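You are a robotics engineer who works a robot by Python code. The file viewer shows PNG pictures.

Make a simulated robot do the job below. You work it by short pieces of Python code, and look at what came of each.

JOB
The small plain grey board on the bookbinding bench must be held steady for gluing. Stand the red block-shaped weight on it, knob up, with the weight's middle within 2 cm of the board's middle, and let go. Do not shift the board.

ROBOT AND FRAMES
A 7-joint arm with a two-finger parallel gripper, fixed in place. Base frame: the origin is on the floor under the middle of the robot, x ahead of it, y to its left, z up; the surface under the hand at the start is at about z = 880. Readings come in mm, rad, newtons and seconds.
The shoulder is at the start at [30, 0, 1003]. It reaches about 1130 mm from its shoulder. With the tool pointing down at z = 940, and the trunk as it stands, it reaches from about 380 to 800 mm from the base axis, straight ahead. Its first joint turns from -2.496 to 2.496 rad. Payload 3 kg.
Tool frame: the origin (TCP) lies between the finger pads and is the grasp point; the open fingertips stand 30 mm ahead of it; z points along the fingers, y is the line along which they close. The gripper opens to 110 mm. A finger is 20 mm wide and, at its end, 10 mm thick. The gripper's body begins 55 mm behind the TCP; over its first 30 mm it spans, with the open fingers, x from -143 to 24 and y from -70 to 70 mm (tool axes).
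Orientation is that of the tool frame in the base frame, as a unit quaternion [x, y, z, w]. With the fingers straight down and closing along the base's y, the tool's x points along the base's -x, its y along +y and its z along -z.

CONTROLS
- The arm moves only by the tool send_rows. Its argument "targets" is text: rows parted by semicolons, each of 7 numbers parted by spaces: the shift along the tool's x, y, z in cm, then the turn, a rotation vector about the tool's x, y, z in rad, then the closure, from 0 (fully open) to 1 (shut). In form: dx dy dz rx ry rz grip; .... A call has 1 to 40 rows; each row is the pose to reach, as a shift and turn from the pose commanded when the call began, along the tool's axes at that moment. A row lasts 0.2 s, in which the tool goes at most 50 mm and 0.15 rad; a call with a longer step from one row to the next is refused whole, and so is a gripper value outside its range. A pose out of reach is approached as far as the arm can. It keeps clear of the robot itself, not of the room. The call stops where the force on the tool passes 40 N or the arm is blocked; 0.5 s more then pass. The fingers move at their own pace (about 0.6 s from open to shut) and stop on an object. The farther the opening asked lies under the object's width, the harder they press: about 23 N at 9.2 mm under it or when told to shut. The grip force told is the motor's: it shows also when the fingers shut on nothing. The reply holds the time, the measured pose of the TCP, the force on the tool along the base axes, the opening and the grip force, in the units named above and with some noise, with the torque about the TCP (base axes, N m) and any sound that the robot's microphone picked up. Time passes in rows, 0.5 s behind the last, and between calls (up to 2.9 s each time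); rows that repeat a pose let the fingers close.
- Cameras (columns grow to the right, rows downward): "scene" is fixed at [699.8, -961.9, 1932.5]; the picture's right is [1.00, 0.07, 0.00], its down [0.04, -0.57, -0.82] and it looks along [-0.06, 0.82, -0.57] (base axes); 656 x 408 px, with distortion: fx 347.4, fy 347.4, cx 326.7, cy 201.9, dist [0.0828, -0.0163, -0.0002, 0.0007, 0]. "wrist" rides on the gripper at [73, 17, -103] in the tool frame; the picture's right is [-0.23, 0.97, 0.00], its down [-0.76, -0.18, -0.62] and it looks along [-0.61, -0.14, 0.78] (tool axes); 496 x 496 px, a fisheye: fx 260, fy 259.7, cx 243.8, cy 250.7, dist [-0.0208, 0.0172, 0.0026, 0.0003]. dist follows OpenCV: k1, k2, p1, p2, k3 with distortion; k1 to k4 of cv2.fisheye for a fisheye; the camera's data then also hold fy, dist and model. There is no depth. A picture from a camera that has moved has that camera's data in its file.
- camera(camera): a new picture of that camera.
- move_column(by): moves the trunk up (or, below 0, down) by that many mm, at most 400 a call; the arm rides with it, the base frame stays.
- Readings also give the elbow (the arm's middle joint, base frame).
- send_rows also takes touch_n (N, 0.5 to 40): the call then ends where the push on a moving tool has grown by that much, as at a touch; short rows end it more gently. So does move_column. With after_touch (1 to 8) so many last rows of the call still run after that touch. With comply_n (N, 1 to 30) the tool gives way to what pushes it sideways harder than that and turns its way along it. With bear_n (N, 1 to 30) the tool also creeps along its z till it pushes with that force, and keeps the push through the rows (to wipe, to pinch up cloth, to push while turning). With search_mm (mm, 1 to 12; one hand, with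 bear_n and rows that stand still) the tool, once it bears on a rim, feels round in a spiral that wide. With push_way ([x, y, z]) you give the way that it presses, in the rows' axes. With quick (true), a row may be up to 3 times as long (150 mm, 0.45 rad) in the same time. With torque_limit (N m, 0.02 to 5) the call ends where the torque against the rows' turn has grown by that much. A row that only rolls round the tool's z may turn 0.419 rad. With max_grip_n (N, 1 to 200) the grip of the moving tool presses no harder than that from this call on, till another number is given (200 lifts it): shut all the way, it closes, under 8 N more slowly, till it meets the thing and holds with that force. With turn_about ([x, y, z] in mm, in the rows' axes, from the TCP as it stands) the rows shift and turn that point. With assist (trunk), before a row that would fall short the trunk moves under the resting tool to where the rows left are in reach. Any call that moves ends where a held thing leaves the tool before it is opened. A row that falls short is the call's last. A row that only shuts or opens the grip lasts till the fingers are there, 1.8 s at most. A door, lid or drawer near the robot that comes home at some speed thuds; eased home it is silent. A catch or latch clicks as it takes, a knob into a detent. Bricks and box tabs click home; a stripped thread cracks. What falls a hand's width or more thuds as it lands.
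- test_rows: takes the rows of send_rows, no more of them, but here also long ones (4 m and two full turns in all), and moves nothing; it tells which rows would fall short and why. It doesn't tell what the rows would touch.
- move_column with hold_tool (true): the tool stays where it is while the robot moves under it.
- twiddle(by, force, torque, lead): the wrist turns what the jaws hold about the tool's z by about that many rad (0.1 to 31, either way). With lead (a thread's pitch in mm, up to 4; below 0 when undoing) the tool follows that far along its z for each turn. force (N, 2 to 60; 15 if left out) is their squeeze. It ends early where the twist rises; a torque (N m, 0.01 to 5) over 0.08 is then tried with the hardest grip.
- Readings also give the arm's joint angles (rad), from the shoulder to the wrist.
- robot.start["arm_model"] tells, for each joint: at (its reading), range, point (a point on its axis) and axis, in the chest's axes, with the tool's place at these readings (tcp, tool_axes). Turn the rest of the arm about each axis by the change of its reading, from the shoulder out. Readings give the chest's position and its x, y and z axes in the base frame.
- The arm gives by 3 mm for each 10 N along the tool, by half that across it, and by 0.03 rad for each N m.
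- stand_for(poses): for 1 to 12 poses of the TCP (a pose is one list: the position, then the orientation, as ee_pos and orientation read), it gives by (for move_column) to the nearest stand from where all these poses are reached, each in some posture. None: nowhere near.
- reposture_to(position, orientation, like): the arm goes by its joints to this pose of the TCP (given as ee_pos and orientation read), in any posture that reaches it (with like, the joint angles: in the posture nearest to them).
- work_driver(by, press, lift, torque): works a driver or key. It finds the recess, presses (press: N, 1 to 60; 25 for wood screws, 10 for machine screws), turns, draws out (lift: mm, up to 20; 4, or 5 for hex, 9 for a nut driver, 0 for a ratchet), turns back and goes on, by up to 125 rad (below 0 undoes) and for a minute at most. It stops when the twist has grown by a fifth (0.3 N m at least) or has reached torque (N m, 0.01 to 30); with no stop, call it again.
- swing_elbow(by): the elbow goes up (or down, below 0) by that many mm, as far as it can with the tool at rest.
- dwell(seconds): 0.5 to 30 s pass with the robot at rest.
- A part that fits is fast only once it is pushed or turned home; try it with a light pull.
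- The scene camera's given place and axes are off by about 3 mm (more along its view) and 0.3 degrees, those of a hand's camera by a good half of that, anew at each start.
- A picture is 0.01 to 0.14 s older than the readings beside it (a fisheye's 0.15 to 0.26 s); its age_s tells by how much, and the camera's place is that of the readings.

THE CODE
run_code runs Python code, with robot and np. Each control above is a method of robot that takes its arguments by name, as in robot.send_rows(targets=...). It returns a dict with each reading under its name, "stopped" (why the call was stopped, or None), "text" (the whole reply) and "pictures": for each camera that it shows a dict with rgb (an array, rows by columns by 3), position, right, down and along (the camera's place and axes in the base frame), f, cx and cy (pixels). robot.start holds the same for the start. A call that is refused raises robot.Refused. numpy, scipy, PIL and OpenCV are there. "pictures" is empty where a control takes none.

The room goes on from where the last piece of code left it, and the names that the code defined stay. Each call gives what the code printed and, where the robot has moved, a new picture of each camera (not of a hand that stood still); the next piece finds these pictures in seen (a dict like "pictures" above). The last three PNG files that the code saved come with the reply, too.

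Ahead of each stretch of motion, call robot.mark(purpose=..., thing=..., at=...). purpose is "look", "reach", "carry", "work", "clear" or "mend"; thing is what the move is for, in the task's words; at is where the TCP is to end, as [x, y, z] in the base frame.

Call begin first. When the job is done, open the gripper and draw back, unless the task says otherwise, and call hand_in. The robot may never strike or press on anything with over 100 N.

Request:
begin()

```text
The code runs in /workdir/runs/start0.
clock: 0.0
ee_pos: [363.6, 71.3, 1423.0]
orientation: [0.0, 1.0, -0.001, 0.0]
wrist_force: [-0.3, 0.5, 0.0]
wrist_torque: [-0.02, -0.05, 0.0]
grip_width: 110.0
grip_force: 0.0
joint angles: [-0.056, -0.007, -0.065, 0.276, 0.147, 0.686, 0.124]
elbow: [125.3, 41.5, 1627.2]
trunk travel left (down, up): [-381.0, 109.0]
chest position: [0.5, -0.7, 1085.2]
chest axes: [[1.0, 0.0, -0.0003], [0.0, 1.0, 0.0], [0.0003, 0.0, 1.0]]
at 0 s; pictures: scene, wrist
```

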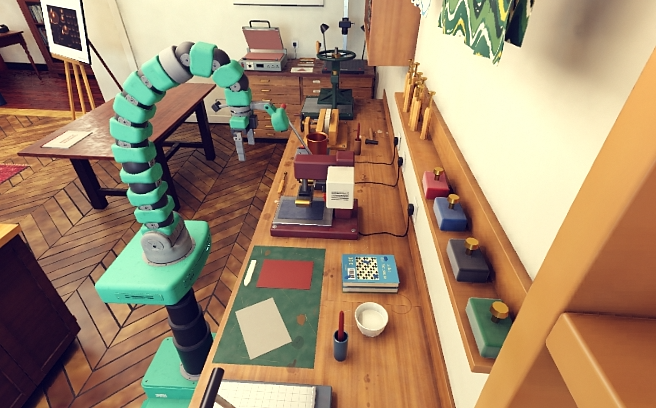

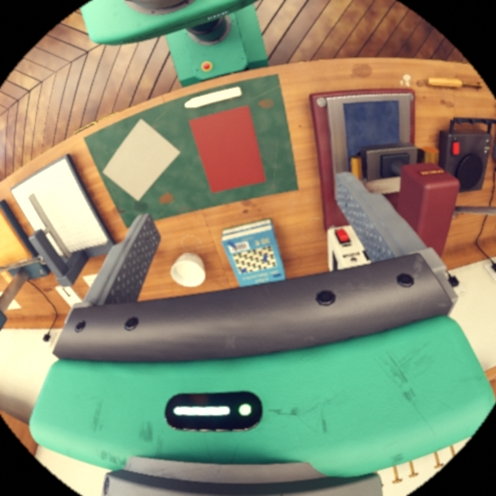

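```python
import cv2
from PIL import Image
s=robot.start
print(s.keys())
print(s['arm_model'])
for k,p in s['pictures'].items():
    print(k,{a:b for a,b in p.items() if a!='rgb'})
sc=s['pictures']['scene']; wr=s['pictures']['wrist']
def crop(p,box,k,name):
    im=Image.fromarray(p['rgb'] if isinstance(p,dict) else p).crop(box); im=im.resize((im.width*k,im.height*k),Image.BICUBIC); im.save(name)
crop(sc,(390,140,510,260),8,'a.png')
crop(sc,(200,220,410,400),5,'b.png')
crop(wr,(70,70,320,300),4,'c.png')
```

```text
dict_keys(['stopped', 'text', 'clock', 'ee_pos', 'orientation', 'wrist_force', 'wrist_torque', 'grip_width', 'grip_force', 'joint angles', 'elbow', 'trunk travel left (down, up)', 'chest position', 'chest axes', 'pictures', 'arm_model'])
{'at': [-0.05568, -0.00628, -0.06475, 0.27506, 0.14678, 0.68522, 0.12357], 'range': [[-2.46091, 2.46091], [-0.41888, 0.64577], [-0.62832, 0.62832], [-0.29671, 0.64577], [-2.86234, 2.86234], [-0.68068, 0.68068], [-3.00197, 3.00197]], 'point': [[29.7, 0.0, -83.5], [28.3, -0.1, 145.4], [25.3, 4.4, 289.2], [128.7, 42.7, 540.6], [191.9, 50.4, 574.1], [362.6, 71.4, 533.6], [362.6, 71.4, 473.6]], 'axis': [[0.0003, 0.0, -1.0], [-0.167, 2.9953, 0.0], [1.9965, 0.1113, 0.0378], [-0.2111, 3.9609, -0.5161], [0.8779, 0.1076, 0.4665], [-0.3654, 2.9777, 0.0011], [0.0004, 0.0004, -1.0]], 'slides': [False, False, False, False, False, False, False], 'tcp': [362.6, 71.5, 338.6], 'tool_axes': [[-1.0, 0.0014, -0.0004], [0.0014, 1.0, 0.0004], [0.0004, 0.0004, -1.0]]}
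scene {'position': array([ 699.8, -961.9, 1932.5]), 'right': array([0.9977, 0.0672, 0.    ]), 'down': array([ 0.0384, -0.5703, -0.8205]), 'along': array([-0.0551,  0.8187, -0.5716]), 'f': 347.4, 'cx': 326.7, 'cy': 201.9, 'fy': 347.4, 'dist': array([ 0.0828, -0.0163, -0.0002,  0.0007,  0.    ]), 'model': 'radial', 'age_s': 0.036}
wrist {'position': array([ 291.1,   88.3, 1525. ]), 'right': array([0.2285, 0.9735, 0.    ]), 'down': array([ 0.7614, -0.1787,  0.6231]), 'along': array([ 0.6067, -0.1424, -0.7821]), 'f': 260.0, 'cx': 243.8, 'cy': 250.7, 'fy': 259.7, 'dist': array([-0.0208,  0.0172,  0.0026,  0.0003]), 'model': 'fisheye', 'age_s': 0.252}
at 0 s; pictures: a.png, b.png, c.png
```

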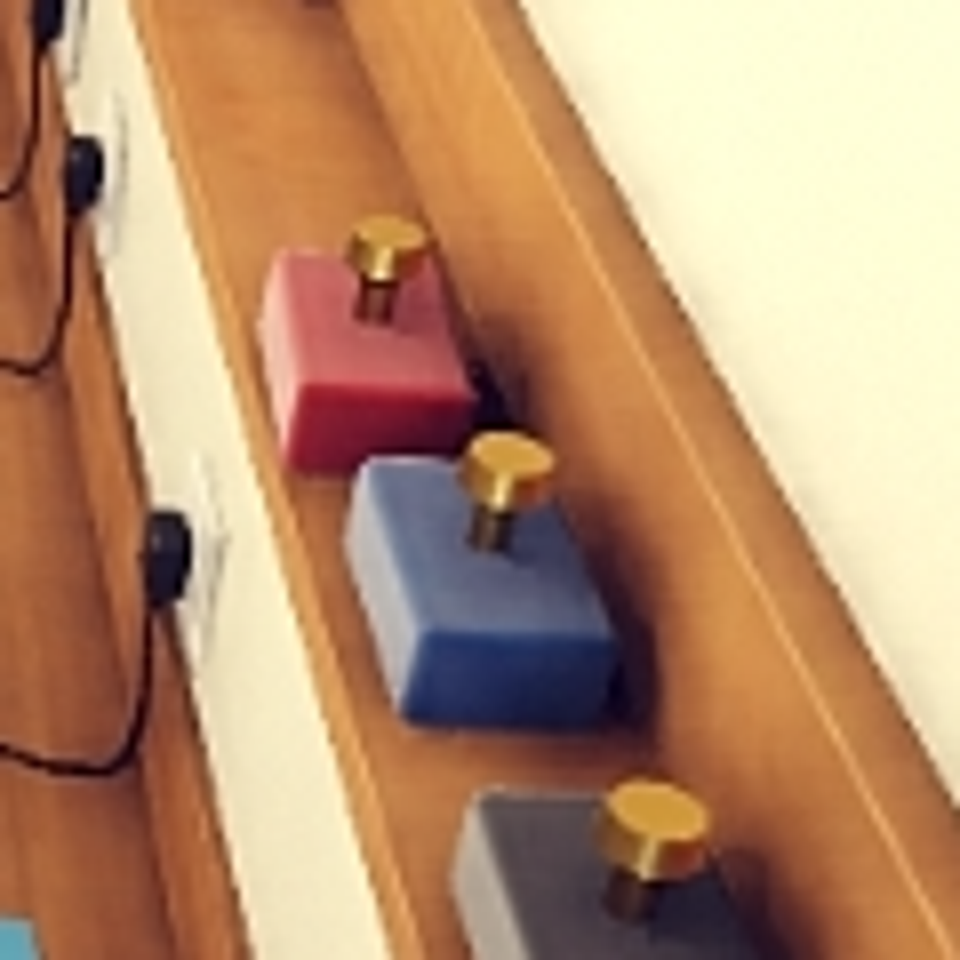

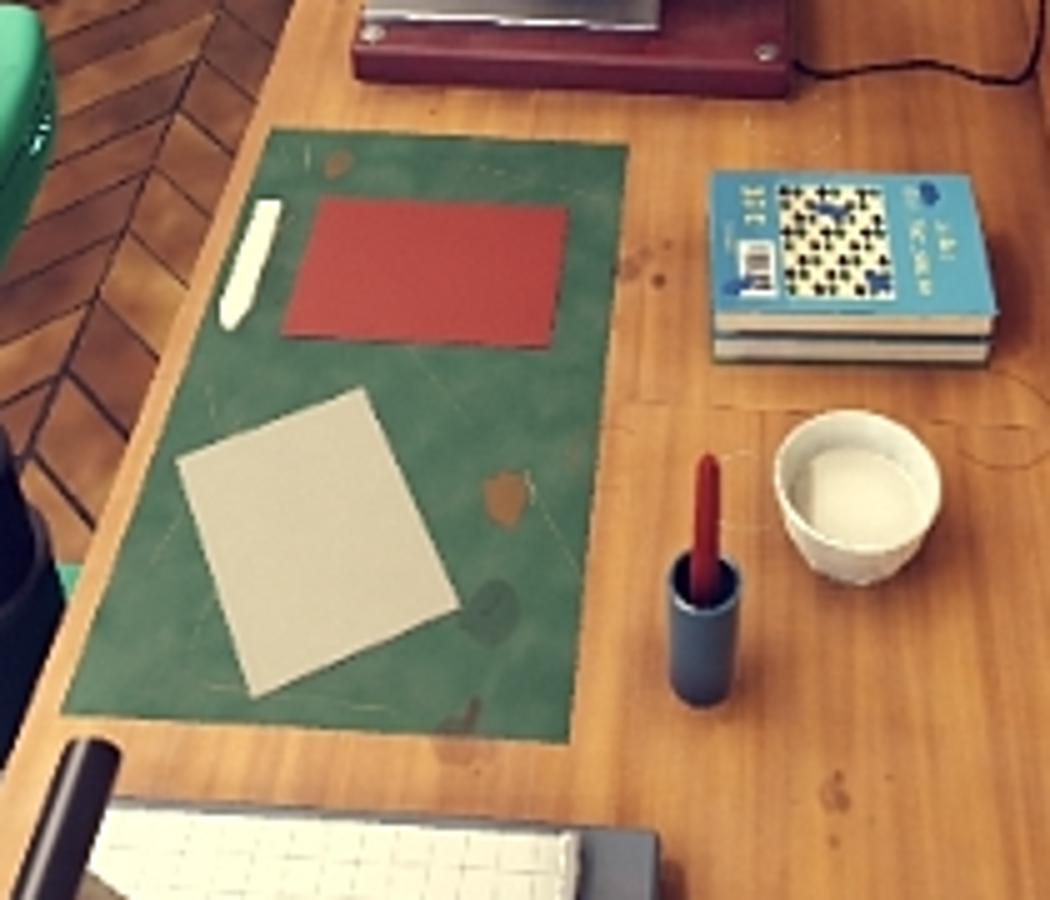

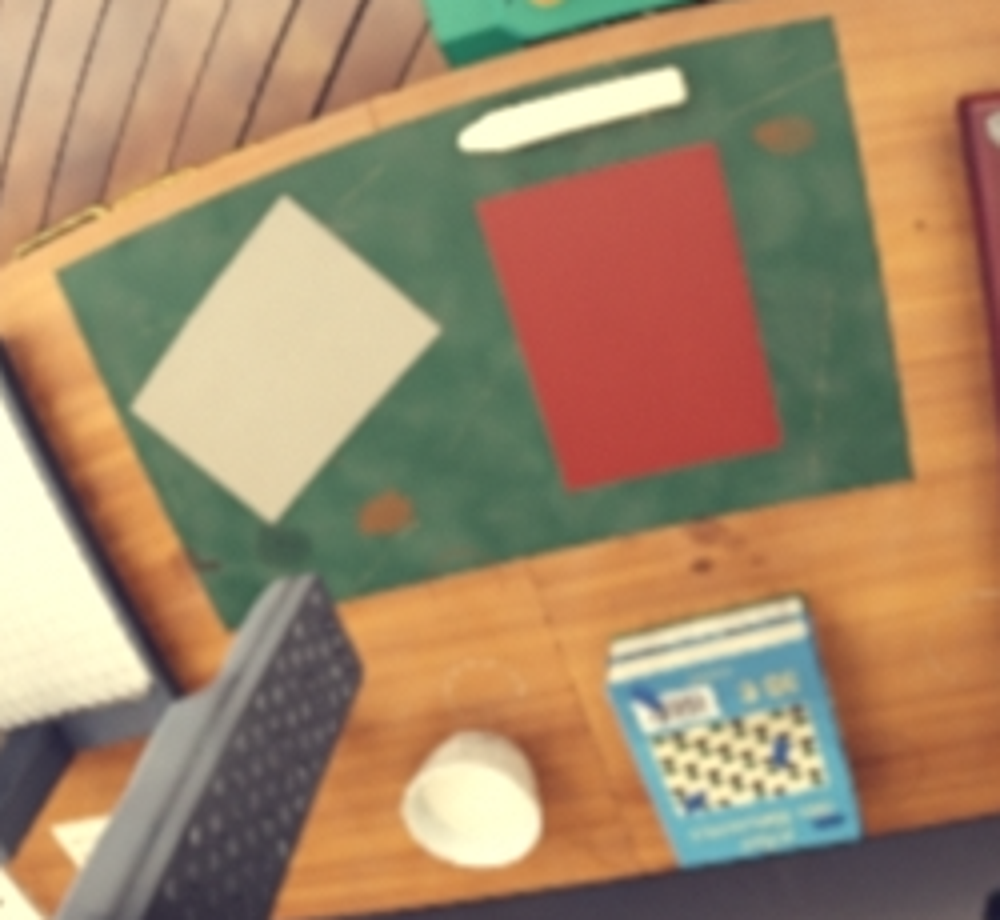

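```python
from scipy.spatial.transform import Rotation as R
def ray(p,u,v):
    K=np.array([[p['f'],0,p['cx']],[0,p['fy'],p['cy']],[0,0,1.]])
    pt=np.array([[[u,v]]],float)
    if p['model']=='fisheye':
        x=(u-p['cx'])/p['f'];y=(v-p['cy'])/p['fy'];td=np.hypot(x,y);t=td;k=p['dist']
        for _ in range(30): t=td/(1+k[0]*t**2+k[1]*t**4+k[2]*t**6+k[3]*t**8)
        c=np.array([np.sin(t)*x/td,np.sin(t)*y/td,np.cos(t)])
    else:
        x,y=cv2.undistortPoints(pt,K,np.array(p['dist']))[0,0]; c=np.array([x,y,1])
    d=c[0]*p['right']+c[1]*p['down']+c[2]*p['along']
    return np.array(p['position']),d/np.linalg.norm(d)
def proj(p,P):
    P=np.atleast_2d(P)-p['position']; c=np.stack([P@p['right'],P@p['down'],P@p['along']],1)
    K=np.array([[p['f'],0,p['cx']],[0,p['fy'],p['cy']],[0,0,1.]])
    if p['model']=='fisheye':
        r=np.hypot(c[:,0],c[:,1]);t=np.arctan2(r,c[:,2]);k=p['dist'];td=t*(1+k[0]*t**2+k[1]*t**4+k[2]*t**6+k[3]*t**8)
        return np.stack([p['cx']+p['f']*td*c[:,0]/r,p['cy']+p['fy']*td*c[:,1]/r],1)
    return cv2.projectPoints(c,np.zeros(3),np.zeros(3),K,np.array(p['dist']))[0][:,0]
def onz(p,u,v,z):
    o,d=ray(p,u,v); return o+d*(z-o[2])/d[2]
def tri(*rs):
    A=np.zeros((3,3));b=np.zeros(3)
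    for o,d in rs:
        M=np.eye(3)-np.outer(d,d);A+=M;b+=M@o
    X=np.linalg.solve(A,b); return X,[round(float(np.linalg.norm(np.cross(X-o,d))),1) for o,d in rs]
def cp(box,k,u,v): return (box[0]+(u+.5)/k-.5, box[1]+(v+.5)/k-.5)
np.set_printoptions(precision=1,suppress=True)
B=(200,220);C=(70,70)
prs=[((176,461),(285,193)),((362,386),(443,328)),((461,606),(273,525)),((254,698),(130,409)),
((271,128),(832,15)),((629,145),(915,479)),((61,714),(55,271)),((322,197),(717,142)),((568,208),(783,443)),((550,348),(569,492)),((281,336),(476,205))]
for a,b in prs:
    a=cp(B,5,*a);b=cp(C,4,*b)
    print(tri(ray(sc,*a),ray(wr,*b)),onz(sc,*a,884),onz(wr,*b,884))
A=(390,140)
for z in (1100,1150,1200,1250,1300):
    print(z,[onz(sc,*cp(A,8,*q),z) for q in [(388,235),(285,252),(303,388),(476,397),(290,472)]], onz(sc,471,372,z),onz(sc,395,93,z))
crop(sc,(330,0,656,408),3,'a.png')
crop(wr,(300,330,496,496),5,'b.png')
crop(sc,(80,20,380,260),4,'c.png')
```

```text
(array([ 315.9, -178.6,  891. ]), [1.7, 1.7]) [ 315.  -172.9  884. ] [ 314.5 -182.2  884. ]
(array([ 435.1, -108.3,  894. ]), [2.5, 2.5]) [434.8 -98.9 884. ] [ 435.  -112.3  884. ]
(array([ 536. , -281.2,  892. ]), [2.6, 2.6]) [ 537.  -274.7  884. ] [ 536.6 -286.7  884. ]
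(array([ 415.8, -350.5,  891.7]), [2.5, 2.5]) [ 416.2 -345.2  884. ] [ 414.9 -356.8  884. ]
(array([299.8, 165.9, 896.8]), [2.2, 2.2]) [296.9 180.7 884. ] [297.9 166.6 884. ]
(array([614.5, 167.4, 890.8]), [4.5, 4.5]) [617.2 179.1 884. ] [613.4 165.9 884. ]
(array([ 298.9, -364.2,  888.3]), [1.4, 1.4]) [ 298.7 -361.5  884. ] [ 297.6 -367.8  884. ]
(array([363. ,  84.7, 895.8]), [2.0, 2.0]) [361.   97.6 884. ] [362.4  83.9 884. ]
(array([568.9,  84.1, 894. ]), [4.6, 4.6]) [571.2  97.9 884. ] [568.7  82.  884. ]
(array([570.5, -63.5, 892.6]), [3.5, 3.5]) [572.4 -53.7 884. ] [570.9 -66.9 884. ]
(array([363.8, -63.8, 893.7]), [1.9, 1.9]) [362.5 -54.7 884. ] [363.1 -66.8 884. ]
1100 [array([1134.3,  542.6, 1100. ]), array([1070.3,  518.4, 1100. ]), array([1055.8,  366.9, 1100. ]), array([1147.2,  363.5, 1100. ]), array([1035.2,  283.1, 1100. ])] [1016.  -464.4 1100. ] [1032.7 1684.5 1100. ]
1150 [array([1108.2,  452.2, 1150. ]), array([1048. ,  429.5, 1150. ]), array([1034.4,  287.1, 1150. ]), array([1120.3,  283.9, 1150. ]), array([1015.1,  208.4, 1150. ])] [ 997.  -494.3 1150. ] [1012.8 1525.6 1150. ]
1200 [array([1082.1,  361.9, 1200. ]), array([1025.8,  340.6, 1200. ]), array([1013. ,  207.3, 1200. ]), array([1093.4,  204.3, 1200. ]), array([ 994.9,  133.6, 1200. ])] [ 978.  -524.2 1200. ] [ 992.8 1366.6 1200. ]
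1250 [array([1056. ,  271.5, 1250. ]), array([1003.5,  251.6, 1250. ]), array([ 991.6,  127.5, 1250. ]), array([1066.6,  124.7, 1250. ]), array([ 974.8,   58.8, 1250. ])] [ 959.  -554.1 1250. ] [ 972.8 1207.7 1250. ]
1300 [array([1029.9,  181.1, 1300. ]), array([ 981.3,  162.7, 1300. ]), array([ 970.2,   47.7, 1300. ]), array([1039.7,   45.1, 1300. ]), array([ 954.6,  -16. , 1300. ])] [ 940. -584. 1300.] [ 952.8 1048.7 1300. ]
at 0 s; pictures: a.png, b.png, c.png
```

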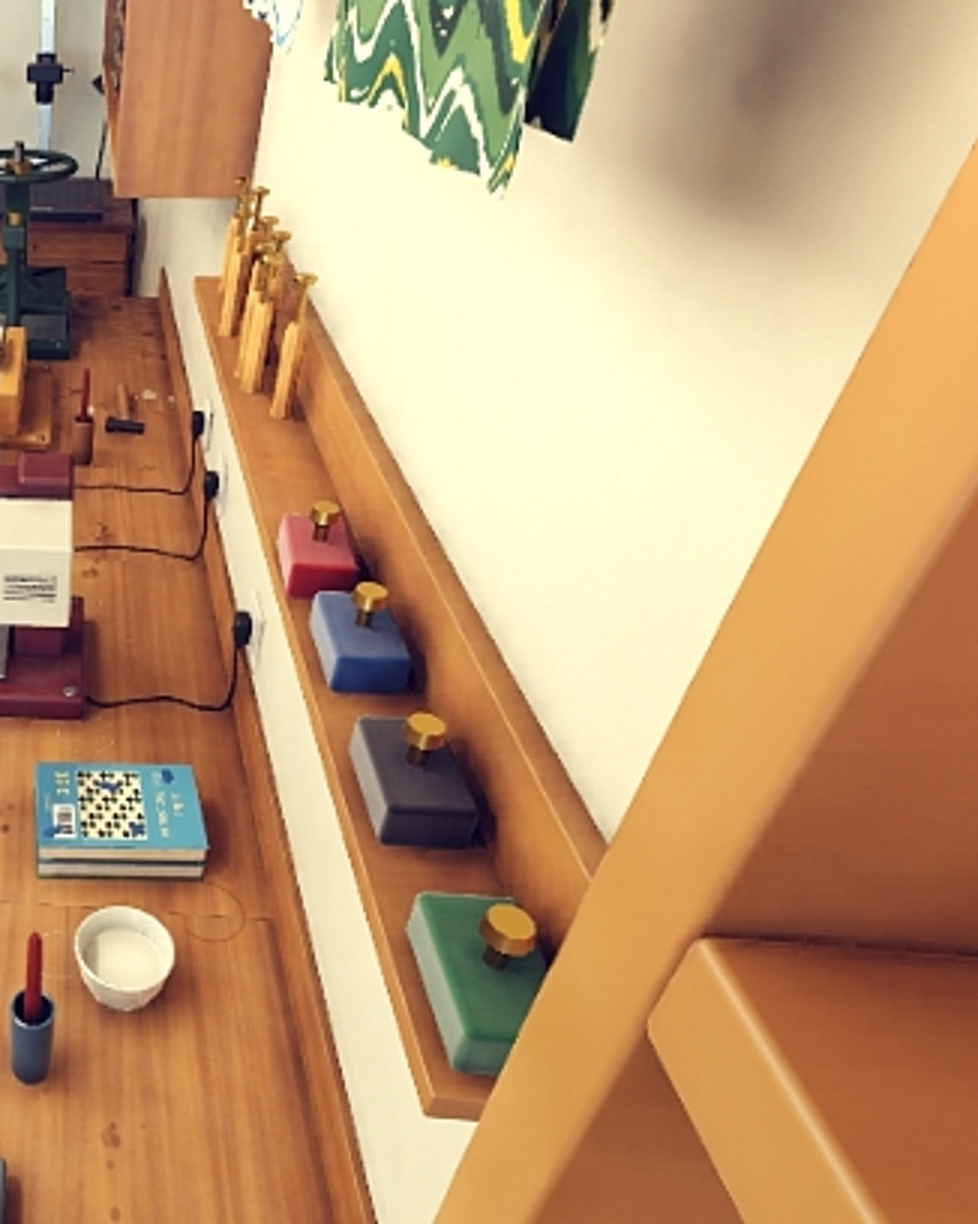

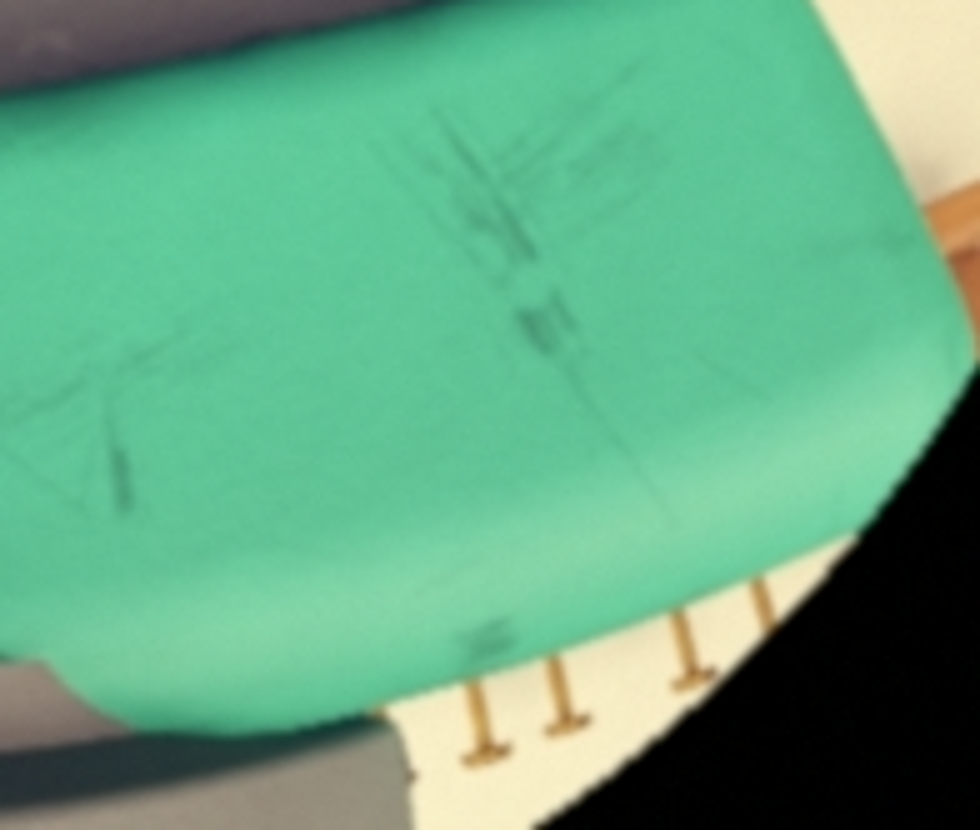

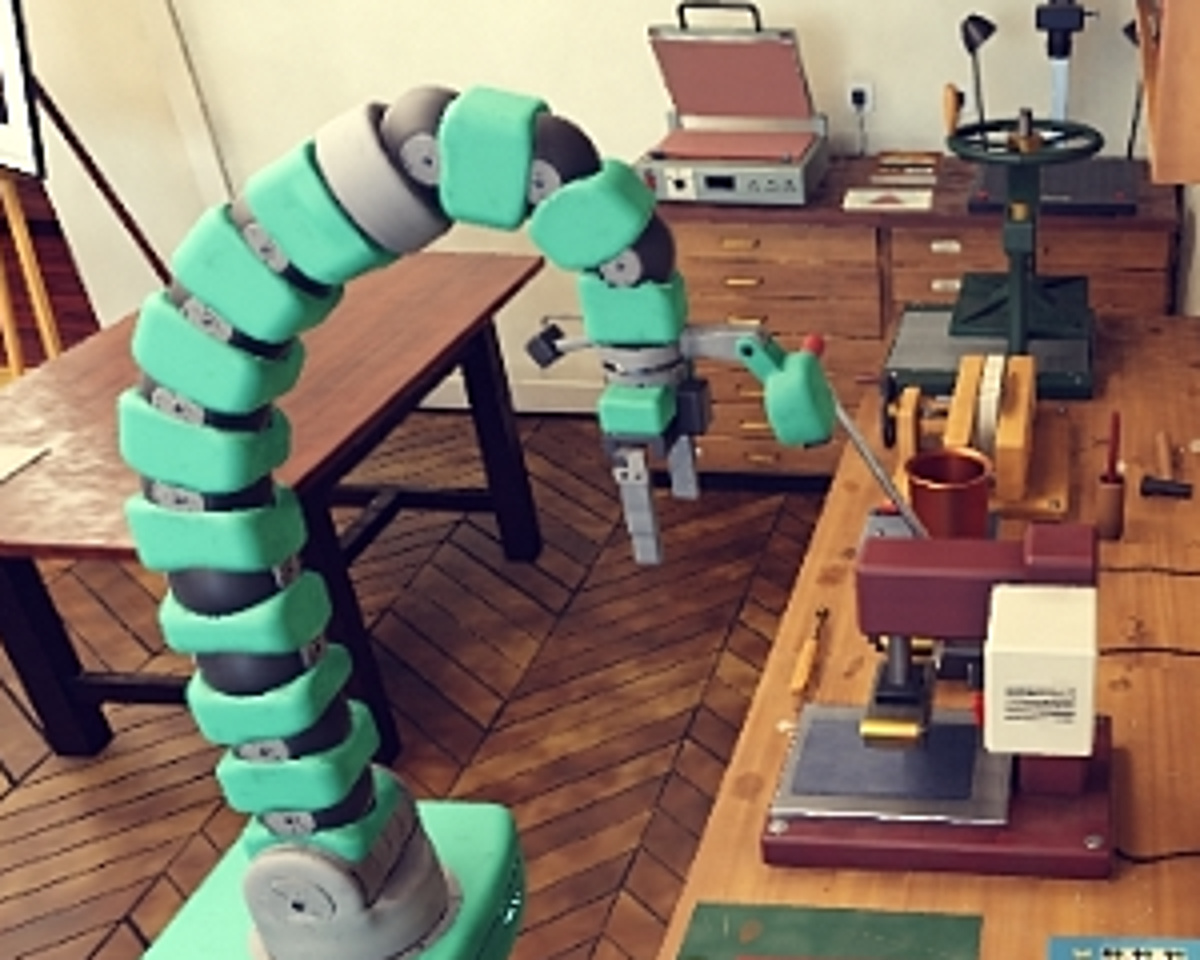

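```python
A3=(330,0)
for q in [(305,278),(278,237),(265,222),(268,258)]:
    for w in [(485,757),(567,727),(694,680),(405,778)]:
        print(q,w,tri(ray(sc,*cp(A3,3,*q)),ray(wr,*cp((300,330),5,*w))))
ims=[robot.camera(camera='scene')['pictures']['scene'] for _ in range(6)]
scm=dict(ims[0]); scm['rgb']=np.mean([i['rgb'] for i in ims],0).round().astype(np.uint8)
crop(scm,(400,280,540,408),8,'a.png')
crop(scm,(410,158,470,208),18,'b.png')
crop(scm,(380,40,460,150),9,'c.png')
```

```text
(305, 278) (485, 757) (array([ 975. ,  275. , 1562.1]), [14.8, 14.8])
(305, 278) (567, 727) (array([ 982.6,  316.6, 1555.2]), [20.8, 20.8])
(305, 278) (694, 680) (array([ 993.9,  384.4, 1545.4]), [32.0, 32.0])
(305, 278) (405, 778) (array([ 968.2,  237.4, 1567.1]), [8.2, 8.2])
(278, 237) (485, 757) (array([ 942.4,  274.5, 1582.6]), [9.3, 9.3])
(278, 237) (567, 727) (array([ 949.3,  314.9, 1576.6]), [4.4, 4.4])
(278, 237) (694, 680) (array([ 960. ,  381.2, 1568. ]), [5.1, 5.1])
(278, 237) (405, 778) (array([ 936.2,  237.9, 1586.9]), [15.0, 15.0])
(265, 222) (485, 757) (array([ 926.9,  272.8, 1590. ]), [18.2, 18.2])
(265, 222) (567, 727) (array([ 933.4,  312.5, 1584.3]), [13.6, 13.6])
(265, 222) (694, 680) (array([ 943.4,  377.7, 1576.3]), [4.8, 4.8])
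(265, 222) (405, 778) (array([ 921. ,  236.8, 1594. ]), [23.5, 23.5])
(268, 258) (485, 757) (array([ 931.8,  268.1, 1572. ]), [1.0, 1.0])
(268, 258) (567, 727) (array([ 938. ,  307.3, 1565.8]), [6.1, 6.1])
(268, 258) (694, 680) (array([ 947.3,  371.2, 1556.9]), [16.0, 16.0])
(268, 258) (405, 778) (array([ 926.2,  232.5, 1576.4]), [4.9, 4.9])
at 0 s; pictures: a.png, b.png, c.png
```

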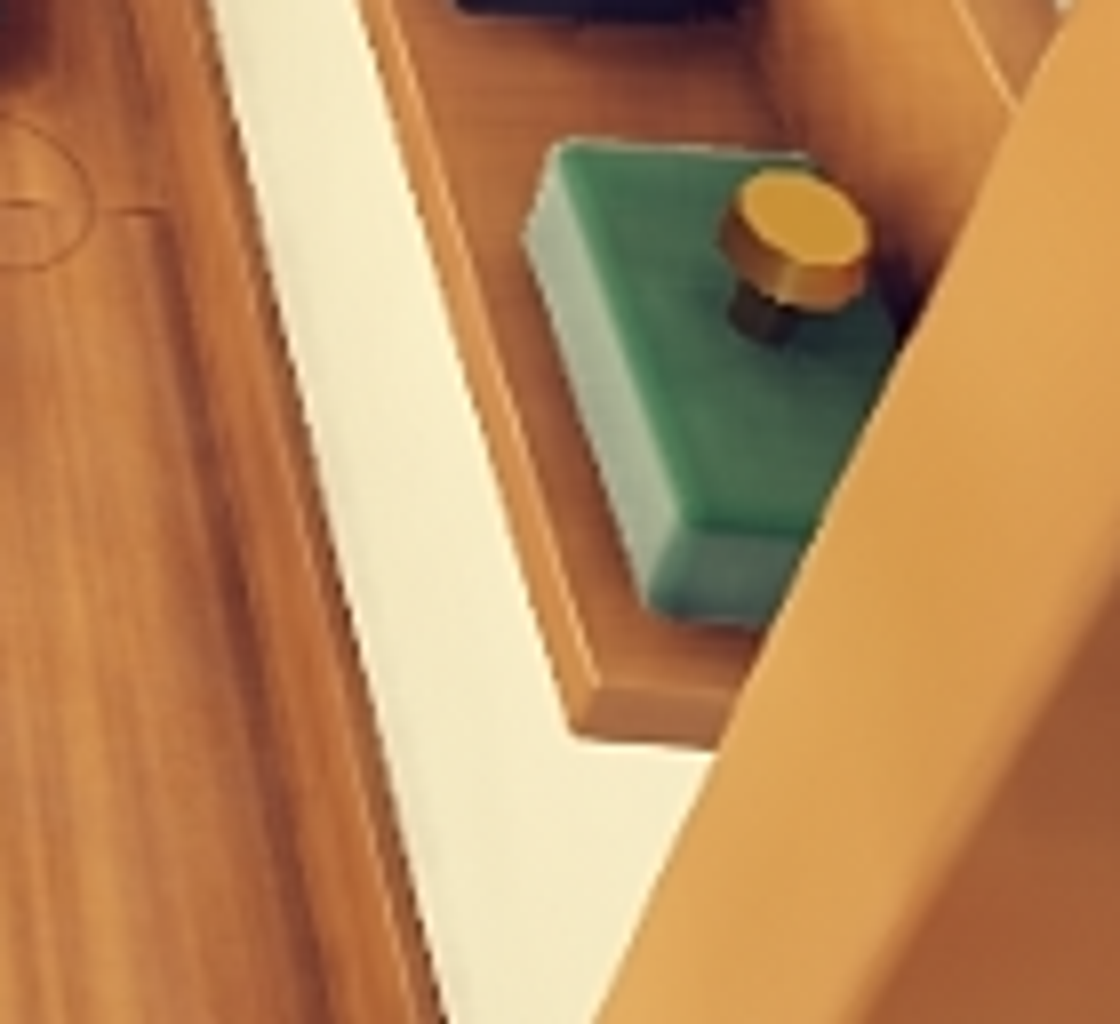

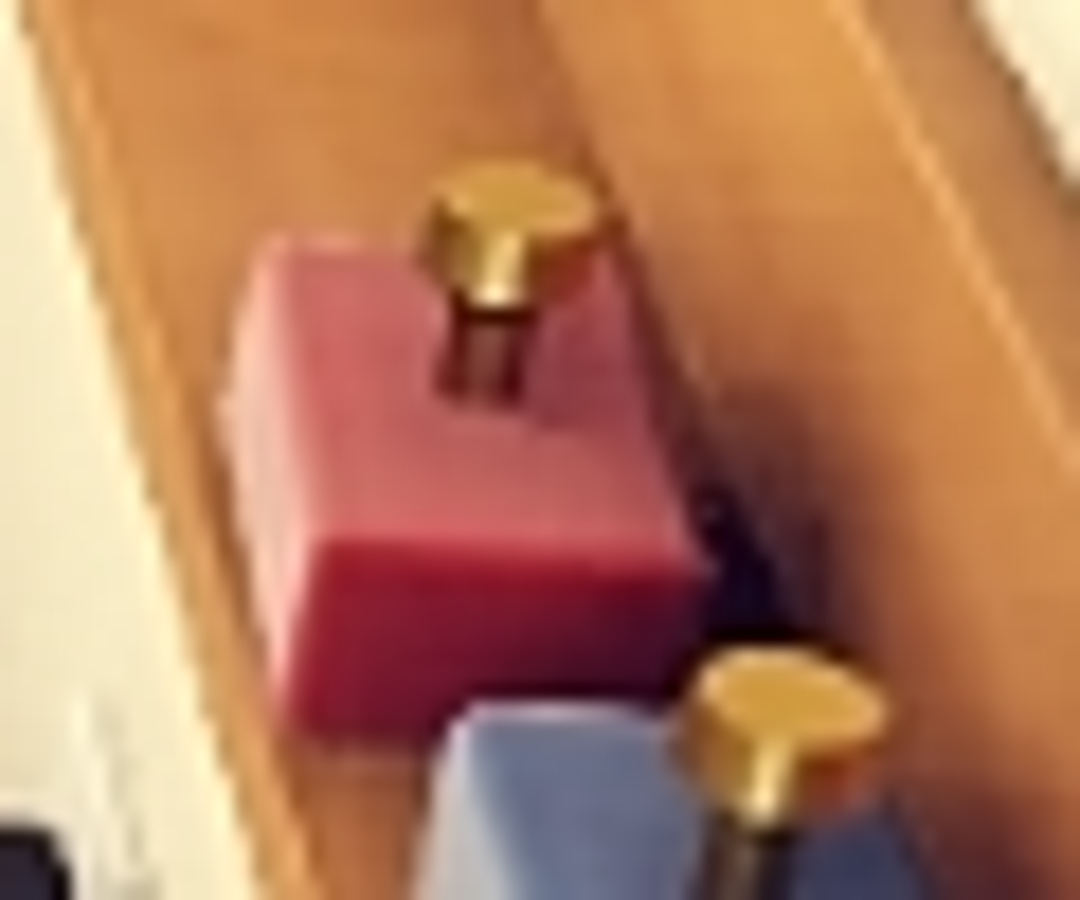

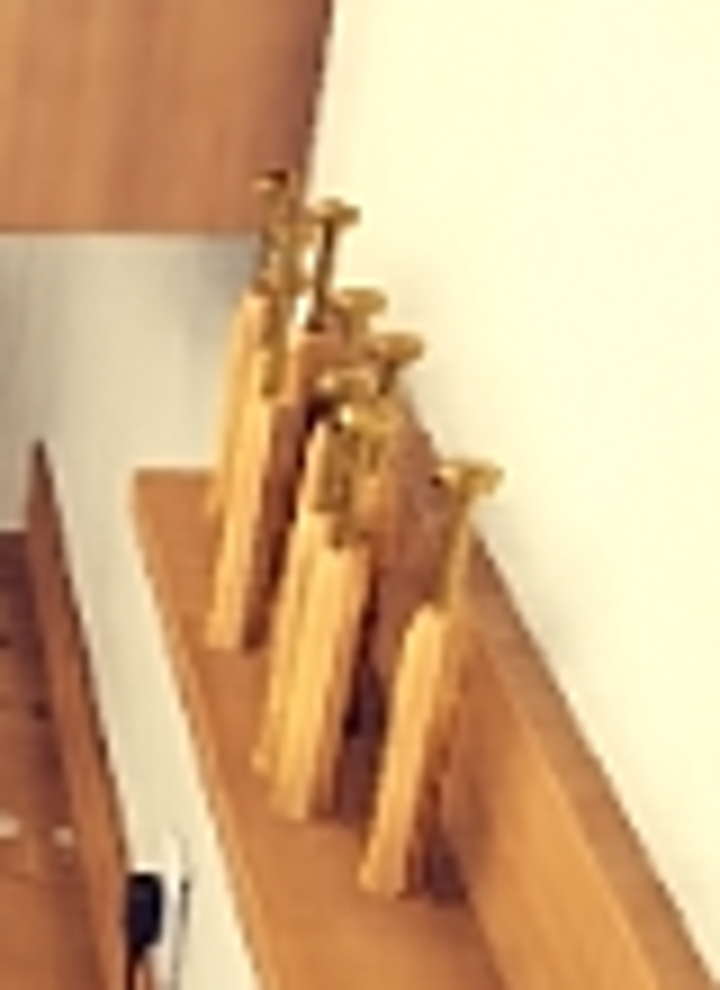

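```python
def onx(p,u,v,x):
    o,d=ray(p,u,v); return o+d*(x-o[0])/d[0]
A=(400,280)
print(onz(sc,*cp(A,8,160,210),880),onz(sc,*cp(A,8,330,1000),880),onz(sc,*cp((380,40),9,28,535),880))
for X in (990,1010,1030):
    print(X,'upstand top',onx(sc,*cp(A,8,447,1010),X),onx(sc,*cp(A,8,212,10),X),'shelf back top',onx(sc,*cp((410,158),18,1030,100),X),onx(sc,*cp((380,40),9,600,750),X))
Bq=(410,158)
for z in (1360,1380,1400,1420):
    P=onz(sc,*cp(Bq,18,280,738),z)
    o,d=ray(sc,*cp(Bq,18,322,540)); t=(P[1]-o[1])/d[1]; T=o+t*d
    tops=[onz(sc,*cp(Bq,18,*q),T[2]) for q in [(322,540),(708,570),(610,252),(272,238)]]
    cen=np.mean(tops,0)
    o,d=ray(sc,*cp(Bq,18,515,198)); K=o+d*(cen[1]-o[1])/d[1]
    print(z,'corner',P,'top',np.array(tops).tolist().__repr__()[:0],*tops,'cen',cen,'knobtop',K,'front edge',onz(sc,*cp(A,8,598,685),z),'back',onz(sc,*cp(Bq,18,560,50),z),'toolbase',onz(sc,*cp((380,40),9,385,885),z))
```

```text
[983.6 -98.1 880. ] [ 988.3 -435.7  880. ] [ 995.  2209.1  880. ]
990 upstand top [ 990.  -496.8 1003. ] [ 990.   -88.4 1001.9] shelf back top [ 990.  -180.1 1518.3] [ 990.    62.  1523.2]
1010 upstand top [1010.  -464.8  939. ] [1010.   -28.3  937.7] shelf back top [1010.  -126.2 1489.7] [1010.   132.6 1494.9]
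1030 upstand top [1030.  -432.7  874.9] [1030.    31.9  873.6] shelf back top [1030.   -72.4 1461.2] [1030.   203.2 1466.7]
1360 corner [ 928.4 -105.7 1360. ] top  [ 928.8 -105.7 1397.8] [ 986.6 -110.7 1397.8] [ 991.8  -10.9 1397.8] [ 936.4   -9.4 1397.8] cen [ 960.9  -59.2 1397.8] knobtop [ 960.5  -59.2 1434.3] front edge [ 926.1 -607.4 1360. ] back [1018.7  134.1 1360. ] toolbase [ 984.8  315.5 1360. ]
1380 corner [ 920.4 -135.6 1380. ] top  [ 920.8 -135.6 1416.5] [ 976.5 -140.5 1416.5] [ 981.6  -44.1 1416.5] [ 928.1  -42.7 1416.5] cen [ 951.8  -90.7 1416.5] knobtop [ 951.4  -90.7 1451.7] front edge [ 918.2 -619.8 1380. ] back [1007.5   95.8 1380. ] toolbase [ 974.8  270.8 1380. ]
1400 corner [ 912.4 -165.5 1400. ] top  [ 912.8 -165.5 1435.2] [ 966.5 -170.2 1435.2] [ 971.4  -77.4 1435.2] [ 919.9  -75.9 1435.2] cen [ 942.6 -122.2 1435.2] knobtop [ 942.3 -122.2 1469.1] front edge [ 910.3 -632.2 1400. ] back [ 996.4   57.5 1400. ] toolbase [ 964.9  226.2 1400. ]
1420 corner [ 904.5 -195.4 1420. ] top  [ 904.8 -195.4 1453.9] [ 956.5 -199.9 1453.9] [ 961.2 -110.6 1453.9] [ 911.6 -109.2 1453.9] cen [ 933.5 -153.8 1453.9] knobtop [ 933.1 -153.8 1486.5] front edge [ 902.3 -644.5 1420. ] back [ 985.2   19.2 1420. ] toolbase [ 954.9  181.6 1420. ]
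at 0 s; pictures: none, as the robot has not moved
```

```python
def ori(tilt,yaw):
    t=np.radians(tilt);y=np.radians(yaw)
    z=np.array([np.cos(t)*np.cos(y),np.cos(t)*np.sin(y),-np.sin(t)]); Y=np.array([-np.sin(y),np.cos(y),0]); X=np.cross(Y,z)
    return R.from_matrix(np.stack([X,Y,z],1))
def pose(P,o): return [float(v) for v in P]+[float(v) for v in o.as_quat()]
for X in (850,900,950): print(onx(sc,495,62,X),onx(sc,440,27,X),onx(sc,424,14,X))
for tilt in (15,25,30,35,40):
    for yaw in (0,-8):
        r=robot.stand_for(poses=[pose([941,-128,1465],ori(tilt,yaw)),pose([941,-128,1490],ori(tilt,yaw))]); print('pick',tilt,yaw,r['text'])
    for yaw in (-30,-60):
        r=robot.stand_for(poses=[pose([426,-230,950],ori(tilt,yaw))]); print('place',tilt,yaw,r['text'])
```

```text
[ 850.  -558.  1838.1] [ 850.  -269.  1827.6] [ 850.   -92.1 1825.6]
[ 900.  -423.5 1806.7] [ 900.   -38.3 1792.7] [ 900.   197.4 1790. ]
[ 950.  -289.  1775.3] [ 950.   192.3 1757.8] [ 950.   486.9 1754.4]
pick 15 0 by: 100.0
pick 15 -8 by: 100.0
place 15 -30 by: None
place 15 -60 by: 100.0
pick 25 0 by: None
pick 25 -8 by: None
place 25 -30 by: None
place 25 -60 by: -300.0
pick 30 0 by: None
pick 30 -8 by: None
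place 30 -30 by: None
place 30 -60 by: -300.0
pick 35 0 by: None
pick 35 -8 by: None
place 35 -30 by: -300.0
place 35 -60 by: -300.0
pick 40 0 by: None
pick 40 -8 by: None
place 40 -30 by: -300.0
place 40 -60 by: -200.0
at 0 s; pictures: scene, wrist
```

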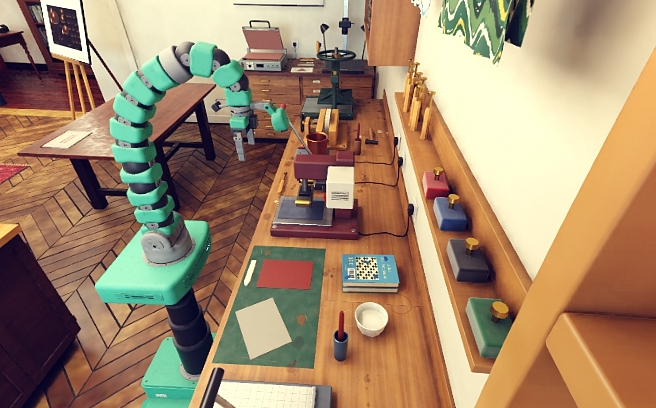

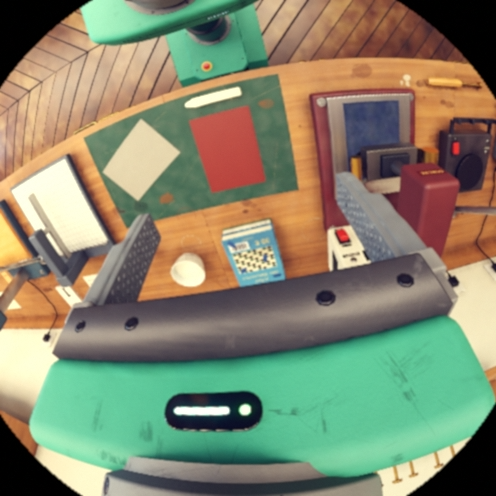

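```python
from scipy.optimize import least_squares
am=s['arm_model']; rng=np.array(am['range'])
def Rx(a): c,s_=np.cos(a),np.sin(a); return np.array([[1,0,0],[0,c,-s_],[0,s_,c]])
def Ry(a): c,s_=np.cos(a),np.sin(a); return np.array([[c,0,s_],[0,1,0],[-s_,0,c]])
def Rz(a): c,s_=np.cos(a),np.sin(a); return np.array([[c,-s_,0],[s_,c,0],[0,0,1]])
def fk(q,cz=1085.2):
    M=Rz(-q[0]); p=np.array([30,0,cz+1.4]); pts=[p]
    for F,a,L in [(Ry,q[1],72)]*3+[(Rx,q[2],72)]*2+[(Ry,q[3],72)]*4+[(Rz,q[4],63.3),(Ry,q[5],72),(Ry,q[5],72),(Ry,q[5],60),(Rz,q[6],135)]:
        M=M@F(a); p=p+M[:,2]*L; pts.append(p)
    return p,M,np.array(pts)
p,M,pts=fk(am['at']); print(p,M.round(3).tolist())
def ik(P,o,cz,q0):
    Mo=o.as_matrix()
    def f(q):
        p,M,_=fk(q,cz); return np.r_[p-P,300*R.from_matrix(M@Mo.T).as_rotvec(),0.3*(q-q0)]
    r=least_squares(f,np.clip(q0,rng[:,0]+1e-4,rng[:,1]-1e-4),bounds=(rng[:,0],rng[:,1])); return r.x,np.linalg.norm(r.fun[:6])
np.set_printoptions(precision=2,suppress=True)
for tilt in (15,20,22,25,28,30,35):
    q,e=ik(np.array([941,-128,1467]),ori(tilt,-8),1194,np.array([.14,.3,0,.1,0,.2,0])); print(tilt,q,round(e,1))
for tilt in (20,25,30):
  for cz in (1194,1085,950,850,750,705):
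    out=[]
    for yaw in (0,-30,-45,-60,-75,-90):
        best=None
        for q0 in ([.5,-.2,0,.6,0,-.3,0],[0,.2,.3,.5,-1.5,.5,1],[0,.2,0,.5,1.5,-.5,-1],[0,.2,0,.5,-2,.5,1],[1,.2,0,.5,-1,-.5,1]):
            q,e=ik(np.array([426,-230,950]),ori(tilt,yaw),cz,np.array(q0,float))
            if best is None or e<best[1]-.5: best=(q,e)
        if best[1]<3: print(tilt,cz,yaw,best[0],round(best[1],1))
crop(scm,(200,80,300,170),11,'a.png')
```

```text
[ 363.2   71.5 1423.9] [[-1.0, 0.002, 0.0], [0.002, 1.0, 0.0], [-0.0, 0.0, -1.0]]
15 [ 0.14  0.34 -0.    0.11 -0.    0.13  0.  ] 0.0
20 [ 0.14  0.36 -0.    0.05 -0.    0.21  0.  ] 0.0
22 [ 0.14  0.38 -0.    0.01 -0.    0.25  0.  ] 0.0
25 [ 0.14  0.42 -0.   -0.07 -0.    0.33  0.  ] 2.9
28 [ 0.14  0.42 -0.   -0.07 -0.    0.35  0.  ] 11.0
30 [ 0.14  0.42 -0.   -0.07 -0.    0.36  0.  ] 16.6
35 [ 0.14  0.41 -0.   -0.07 -0.    0.39  0.  ] 30.8
20 1194 0 [ 1.07  0.39 -0.13  0.65 -0.82 -0.58 -0.4 ] 0.0
20 1194 -60 [-0.02  0.39  0.11  0.65  0.84 -0.57  0.42] 0.0
20 1194 -75 [-0.1   0.36  0.6   0.62  0.41 -0.68 -0.16] 0.0
20 1194 -90 [-0.38  0.35  0.63  0.52  0.83 -0.6  -0.11] 0.0
20 1085 -75 [-0.06  0.26  0.3   0.65  0.98 -0.58  0.02] 0.0
20 1085 -90 [-0.2   0.25  0.62  0.59  0.84 -0.68 -0.27] 0.0
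20 950 -90 [-0.17  0.13  0.52  0.59  1.1  -0.68 -0.46] 0.0
20 850 -75 [-0.04  0.08 -0.63  0.64 -0.03  0.11  1.74] 0.0
20 850 -90 [-0.23  0.05  0.47  0.57  1.24 -0.68 -0.67] 0.0
20 750 0 [ 1.02 -0.04  0.6   0.64 -0.58  0.05 -0.71] 0.0
20 750 -60 [ 0.03 -0.04 -0.6   0.64  0.58  0.04  0.7 ] 0.0
20 750 -75 [-0.17 -0.06  0.53  0.6   1.03 -0.68 -1.08] 0.0
20 750 -90 [-0.32 -0.    0.39  0.52  1.36 -0.68 -0.92] 0.0
20 705 0 [ 0.9  -0.07  0.58  0.6  -0.49  0.08 -0.68] 0.0
20 705 -30 [ 0.53 -0.13  0.    0.65 -0.01 -0.09 -0.  ] 0.0
20 705 -45 [ 0.22 -0.11 -0.33  0.64  0.38 -0.04  0.32] 0.0
20 705 -60 [ 0.15 -0.07 -0.57  0.6   0.49  0.08  0.67] 0.0
20 705 -75 [ 0.24 -0.04 -0.63  0.53  0.22  0.2   1.12] 0.0
20 705 -90 [-0.37 -0.01  0.36  0.5   1.4  -0.68 -1.04] 0.0
25 1194 0 [ 1.05  0.39  0.09  0.65 -0.99 -0.45 -0.6 ] 0.0
25 1194 -60 [-0.    0.39 -0.14  0.65  1.03 -0.43  0.66] 0.0
25 1194 -75 [-0.04  0.35  0.59  0.63  0.41 -0.66 -0.21] 0.0
25 1194 -90 [-0.31  0.33  0.63  0.53  0.8  -0.59 -0.15] 0.0
25 1085 -75 [-0.03  0.24  0.25  0.65  1.03 -0.52  0.01] 0.0
25 1085 -90 [-0.16  0.23  0.63  0.59  0.83 -0.66 -0.32] 0.0
25 950 -75 [-0.04  0.12  0.    0.65  1.44 -0.37 -0.23] 0.0
25 950 -90 [-0.15  0.11  0.57  0.59  1.05 -0.68 -0.54] 0.0
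25 850 -75 [ 0.02  0.05 -0.63  0.62  0.27  0.11  1.38] 0.0
25 850 -90 [ 0.18  0.07 -0.63  0.54  0.13  0.25  1.61] 0.0
25 750 0 [ 0.93 -0.05  0.54  0.61 -0.51  0.07 -0.67] 0.0
25 750 -45 [ 0.24 -0.1  -0.06  0.65  1.16 -0.15 -0.79] 0.3
25 750 -60 [ 0.12 -0.05 -0.54  0.62  0.5   0.07  0.67] 0.0
25 750 -75 [ 0.21 -0.03 -0.63  0.55  0.35  0.19  1.06] 0.0
25 750 -90 [-0.34 -0.01  0.42  0.51  1.36 -0.68 -0.98] 0.0
25 705 0 [ 0.82 -0.08  0.52  0.58 -0.43  0.11 -0.64] 0.0
25 705 -30 [ 0.53 -0.13  0.    0.62 -0.   -0.04 -0.  ] 0.0
25 705 -45 [ 0.29 -0.11 -0.3   0.61  0.3   0.01  0.31] 0.0
25 705 -60 [-0.06 -0.11  0.48  0.59  1.14 -0.55 -1.35] 0.0
25 705 -75 [ 0.34 -0.06 -0.63  0.51  0.41  0.23  0.92] 0.0
25 705 -90 [-0.39 -0.02  0.38  0.48  1.41 -0.68 -1.09] 0.0
30 1194 -75 [ 0.01  0.33  0.56  0.63  0.47 -0.62 -0.22] 0.0
30 1194 -90 [-0.24  0.32  0.63  0.55  0.78 -0.57 -0.19] 0.0
30 1085 -75 [ 0.01  0.23  0.23  0.65  1.04 -0.48 -0.04] 0.0
30 1085 -90 [-0.11  0.21  0.63  0.6   0.84 -0.64 -0.37] 0.0
30 950 -75 [ 0.02  0.09  0.29  0.65  1.2  -0.49 -0.46] 0.0
30 950 -90 [-0.13  0.09  0.63  0.59  1.01 -0.68 -0.63] 0.0
30 850 -75 [ 0.09  0.04 -0.63  0.61  0.51  0.13  1.08] 0.0
30 850 -90 [-0.23  0.02  0.55  0.55  1.2  -0.68 -0.82] 0.0
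30 750 0 [ 0.84 -0.06  0.49  0.59 -0.44  0.1  -0.63] 0.0
30 750 -30 [ 0.53 -0.11  0.    0.63 -0.   -0.04 -0.  ] 0.0
30 750 -45 [ 0.28 -0.09 -0.27  0.63  0.31  0.    0.31] 0.0
30 750 -60 [ 0.21 -0.06 -0.48  0.59  0.44  0.1   0.63] 0.0
30 750 -75 [ 0.29 -0.04 -0.61  0.53  0.46  0.21  0.91] 0.0
30 750 -90 [-0.36 -0.03  0.45  0.49  1.37 -0.68 -1.04] 0.0
30 705 0 [ 0.74 -0.08  0.46  0.55 -0.38  0.14 -0.6 ] 0.0
30 705 -30 [ 0.53 -0.12  0.    0.6  -0.    0.02 -0.  ] 0.0
30 705 -45 [ 0.35 -0.11 -0.26  0.59  0.25  0.05  0.3 ] 0.0
30 705 -60 [ 0.31 -0.08 -0.46  0.55  0.37  0.14  0.6 ] 0.0
30 705 -75 [ 0.4  -0.06 -0.58  0.49  0.4   0.25  0.86] 0.0
30 705 -90 [-0.42 -0.03  0.4   0.46  1.43 -0.68 -1.14] 0.0
at 0 s; pictures: a.png
```

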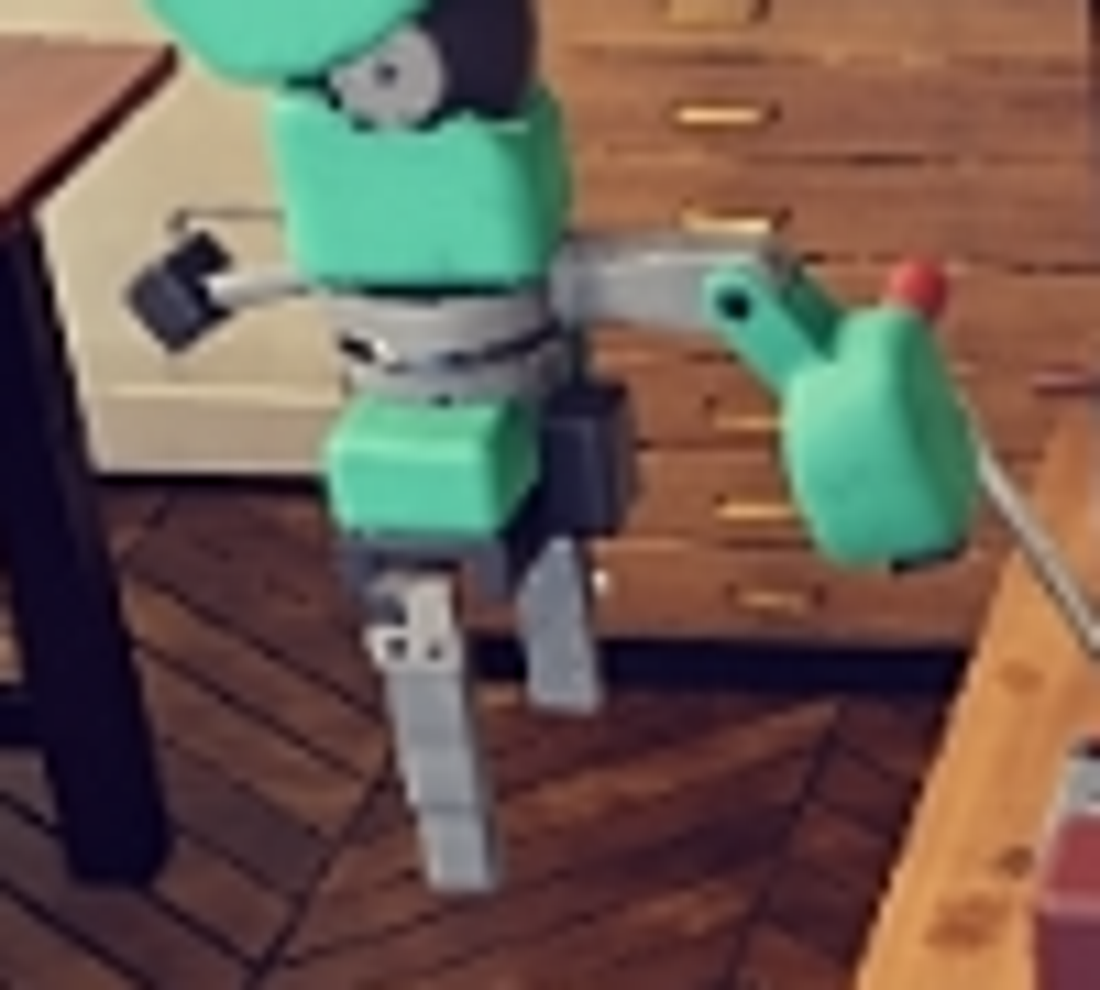

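```python
def ony(p,u,v,y):
    o,d=ray(p,u,v); return o+d*(y-o[1])/d[1]
P0=np.array(s['ee_pos']);R0=R.from_quat(s['orientation'])
print('cam px',(proj(sc,wr['position'])-[200,80]+.5)*11)
for q in [(122,292),(178,357),(205,232),(232,262)]:
    X=R0.inv().apply(ony(sc,*cp((200,80),11,*q),88)-P0); print(X,'height at 24:',ori(24,0).apply(X)[2])
for t in ([10,-65,30],[-10,-65,30],[10,55,30],[-10,55,30]): print((proj(sc,P0+R0.apply(t))-[200,80]+.5)*11)
print('chest',onz(sc,208,222,1000),onz(sc,175,288,1000))
from scipy.spatial.transform import Slerp
def path(Pa,Ra,Pb,Rb,n,ga,gb):
    sl=Slerp([0,1],R.concatenate([Ra,Rb])); out=[]
    for i in range(1,n+1):
        u=(1-np.cos(np.pi*i/n))/2; out.append((Pa+(Pb-Pa)*u,sl(u),ga+(gb-ga)*u))
    return out
def rows(Pc,Rc,ps):
    return '; '.join(' '.join('%.4f'%v for v in np.r_[Rc.inv().apply(P-Pc)/10,(Rc.inv()*Ro).as_rotvec(),g]) for P,Ro,g in ps)
Rg=ori(24,-8); K=np.array([941,-128,1467.]); Ppre=K-Rg.apply([0,0,130]); print(Ppre)
q=np.array(am['at'])
for P,Ro,g in path(P0+[0,0,107],R0,Ppre,Rg,17,0,.35):
    q,e=ik(P,Ro,1192,q); print(P,q,round(e,1),fk(q,1192)[2][:,2].max().round())
```

```text
cam px [[230.28 374.33]]
[  98.84   16.45 -125.02] height at 24: -39.44902874222777
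[  86.44   16.49 -106.58] height at 24: -35.612103463283084
[  71.62   16.41 -143.09] height at 24: -7.226758162995143
[  65.53   16.43 -134.82] height at 24: -5.027327522176428
[[437.33 924.68]]
[[505.5  927.19]]
[[540.42 743.44]]
[[603.07 745.65]]
chest [ 110.73  188.49 1000.  ] [ 127.12 -174.76 1000.  ]
[ 823.39 -111.47 1519.88]
[ 367.51   69.74 1529.91] [-0.05 -0.01 -0.06  0.28  0.14  0.68  0.12] 0.0 1795.0
[ 379.12   65.13 1529.66] [-0.05 -0.   -0.06  0.28  0.13  0.67  0.11] 0.0 1793.0
[ 398.03   57.61 1529.24] [-0.04  0.   -0.06  0.27  0.12  0.65  0.1 ] 0.0 1790.0
[ 423.6    47.45 1528.68] [-0.02  0.01 -0.06  0.27  0.1   0.62  0.08] 0.0 1786.0
[ 454.95   34.99 1527.99] [-0.    0.02 -0.05  0.28  0.08  0.59  0.07] 0.0 1780.0
[ 491.02   20.65 1527.19] [ 0.02  0.03 -0.04  0.28  0.06  0.54  0.05] 0.0 1771.0
[ 530.58    4.92 1526.32] [ 0.03  0.04 -0.04  0.28  0.04  0.5   0.04] 0.0 1760.0
[ 572.29  -11.65 1525.4 ] [ 0.05  0.05 -0.03  0.28  0.03  0.45  0.03] 0.0 1746.0
[ 614.71  -28.52 1524.47] [ 0.07  0.07 -0.02  0.28  0.01  0.39  0.02] 0.0 1731.0
[ 656.41  -45.09 1523.55] [ 0.09  0.09 -0.02  0.28  0.    0.34  0.02] 0.0 1713.0
[ 695.97  -60.82 1522.68] [ 0.1   0.11 -0.01  0.27 -0.    0.3   0.01] 0.0 1695.0
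[ 732.04  -75.16 1521.89] [ 0.11  0.13 -0.01  0.27 -0.01  0.25  0.01] 0.0 1677.0
[ 763.39  -87.62 1521.2 ] [ 0.12  0.15 -0.    0.26 -0.01  0.22  0.01] 0.0 1660.0
[ 788.96  -97.78 1520.63] [ 0.12  0.17  0.    0.25 -0.02  0.19  0.01] 0.0 1645.0
[ 807.87 -105.3  1520.22] [ 0.13  0.18  0.    0.24 -0.02  0.18  0.01] 0.0 1634.0
[ 819.48 -109.92 1519.96] [ 0.13  0.19  0.01  0.23 -0.02  0.17  0.01] 0.0 1627.0
[ 823.39 -111.47 1519.88] [ 0.13  0.2   0.01  0.23 -0.02  0.16  0.01] 0.0 1624.0
at 0 s; pictures: none, as the robot has not moved
```

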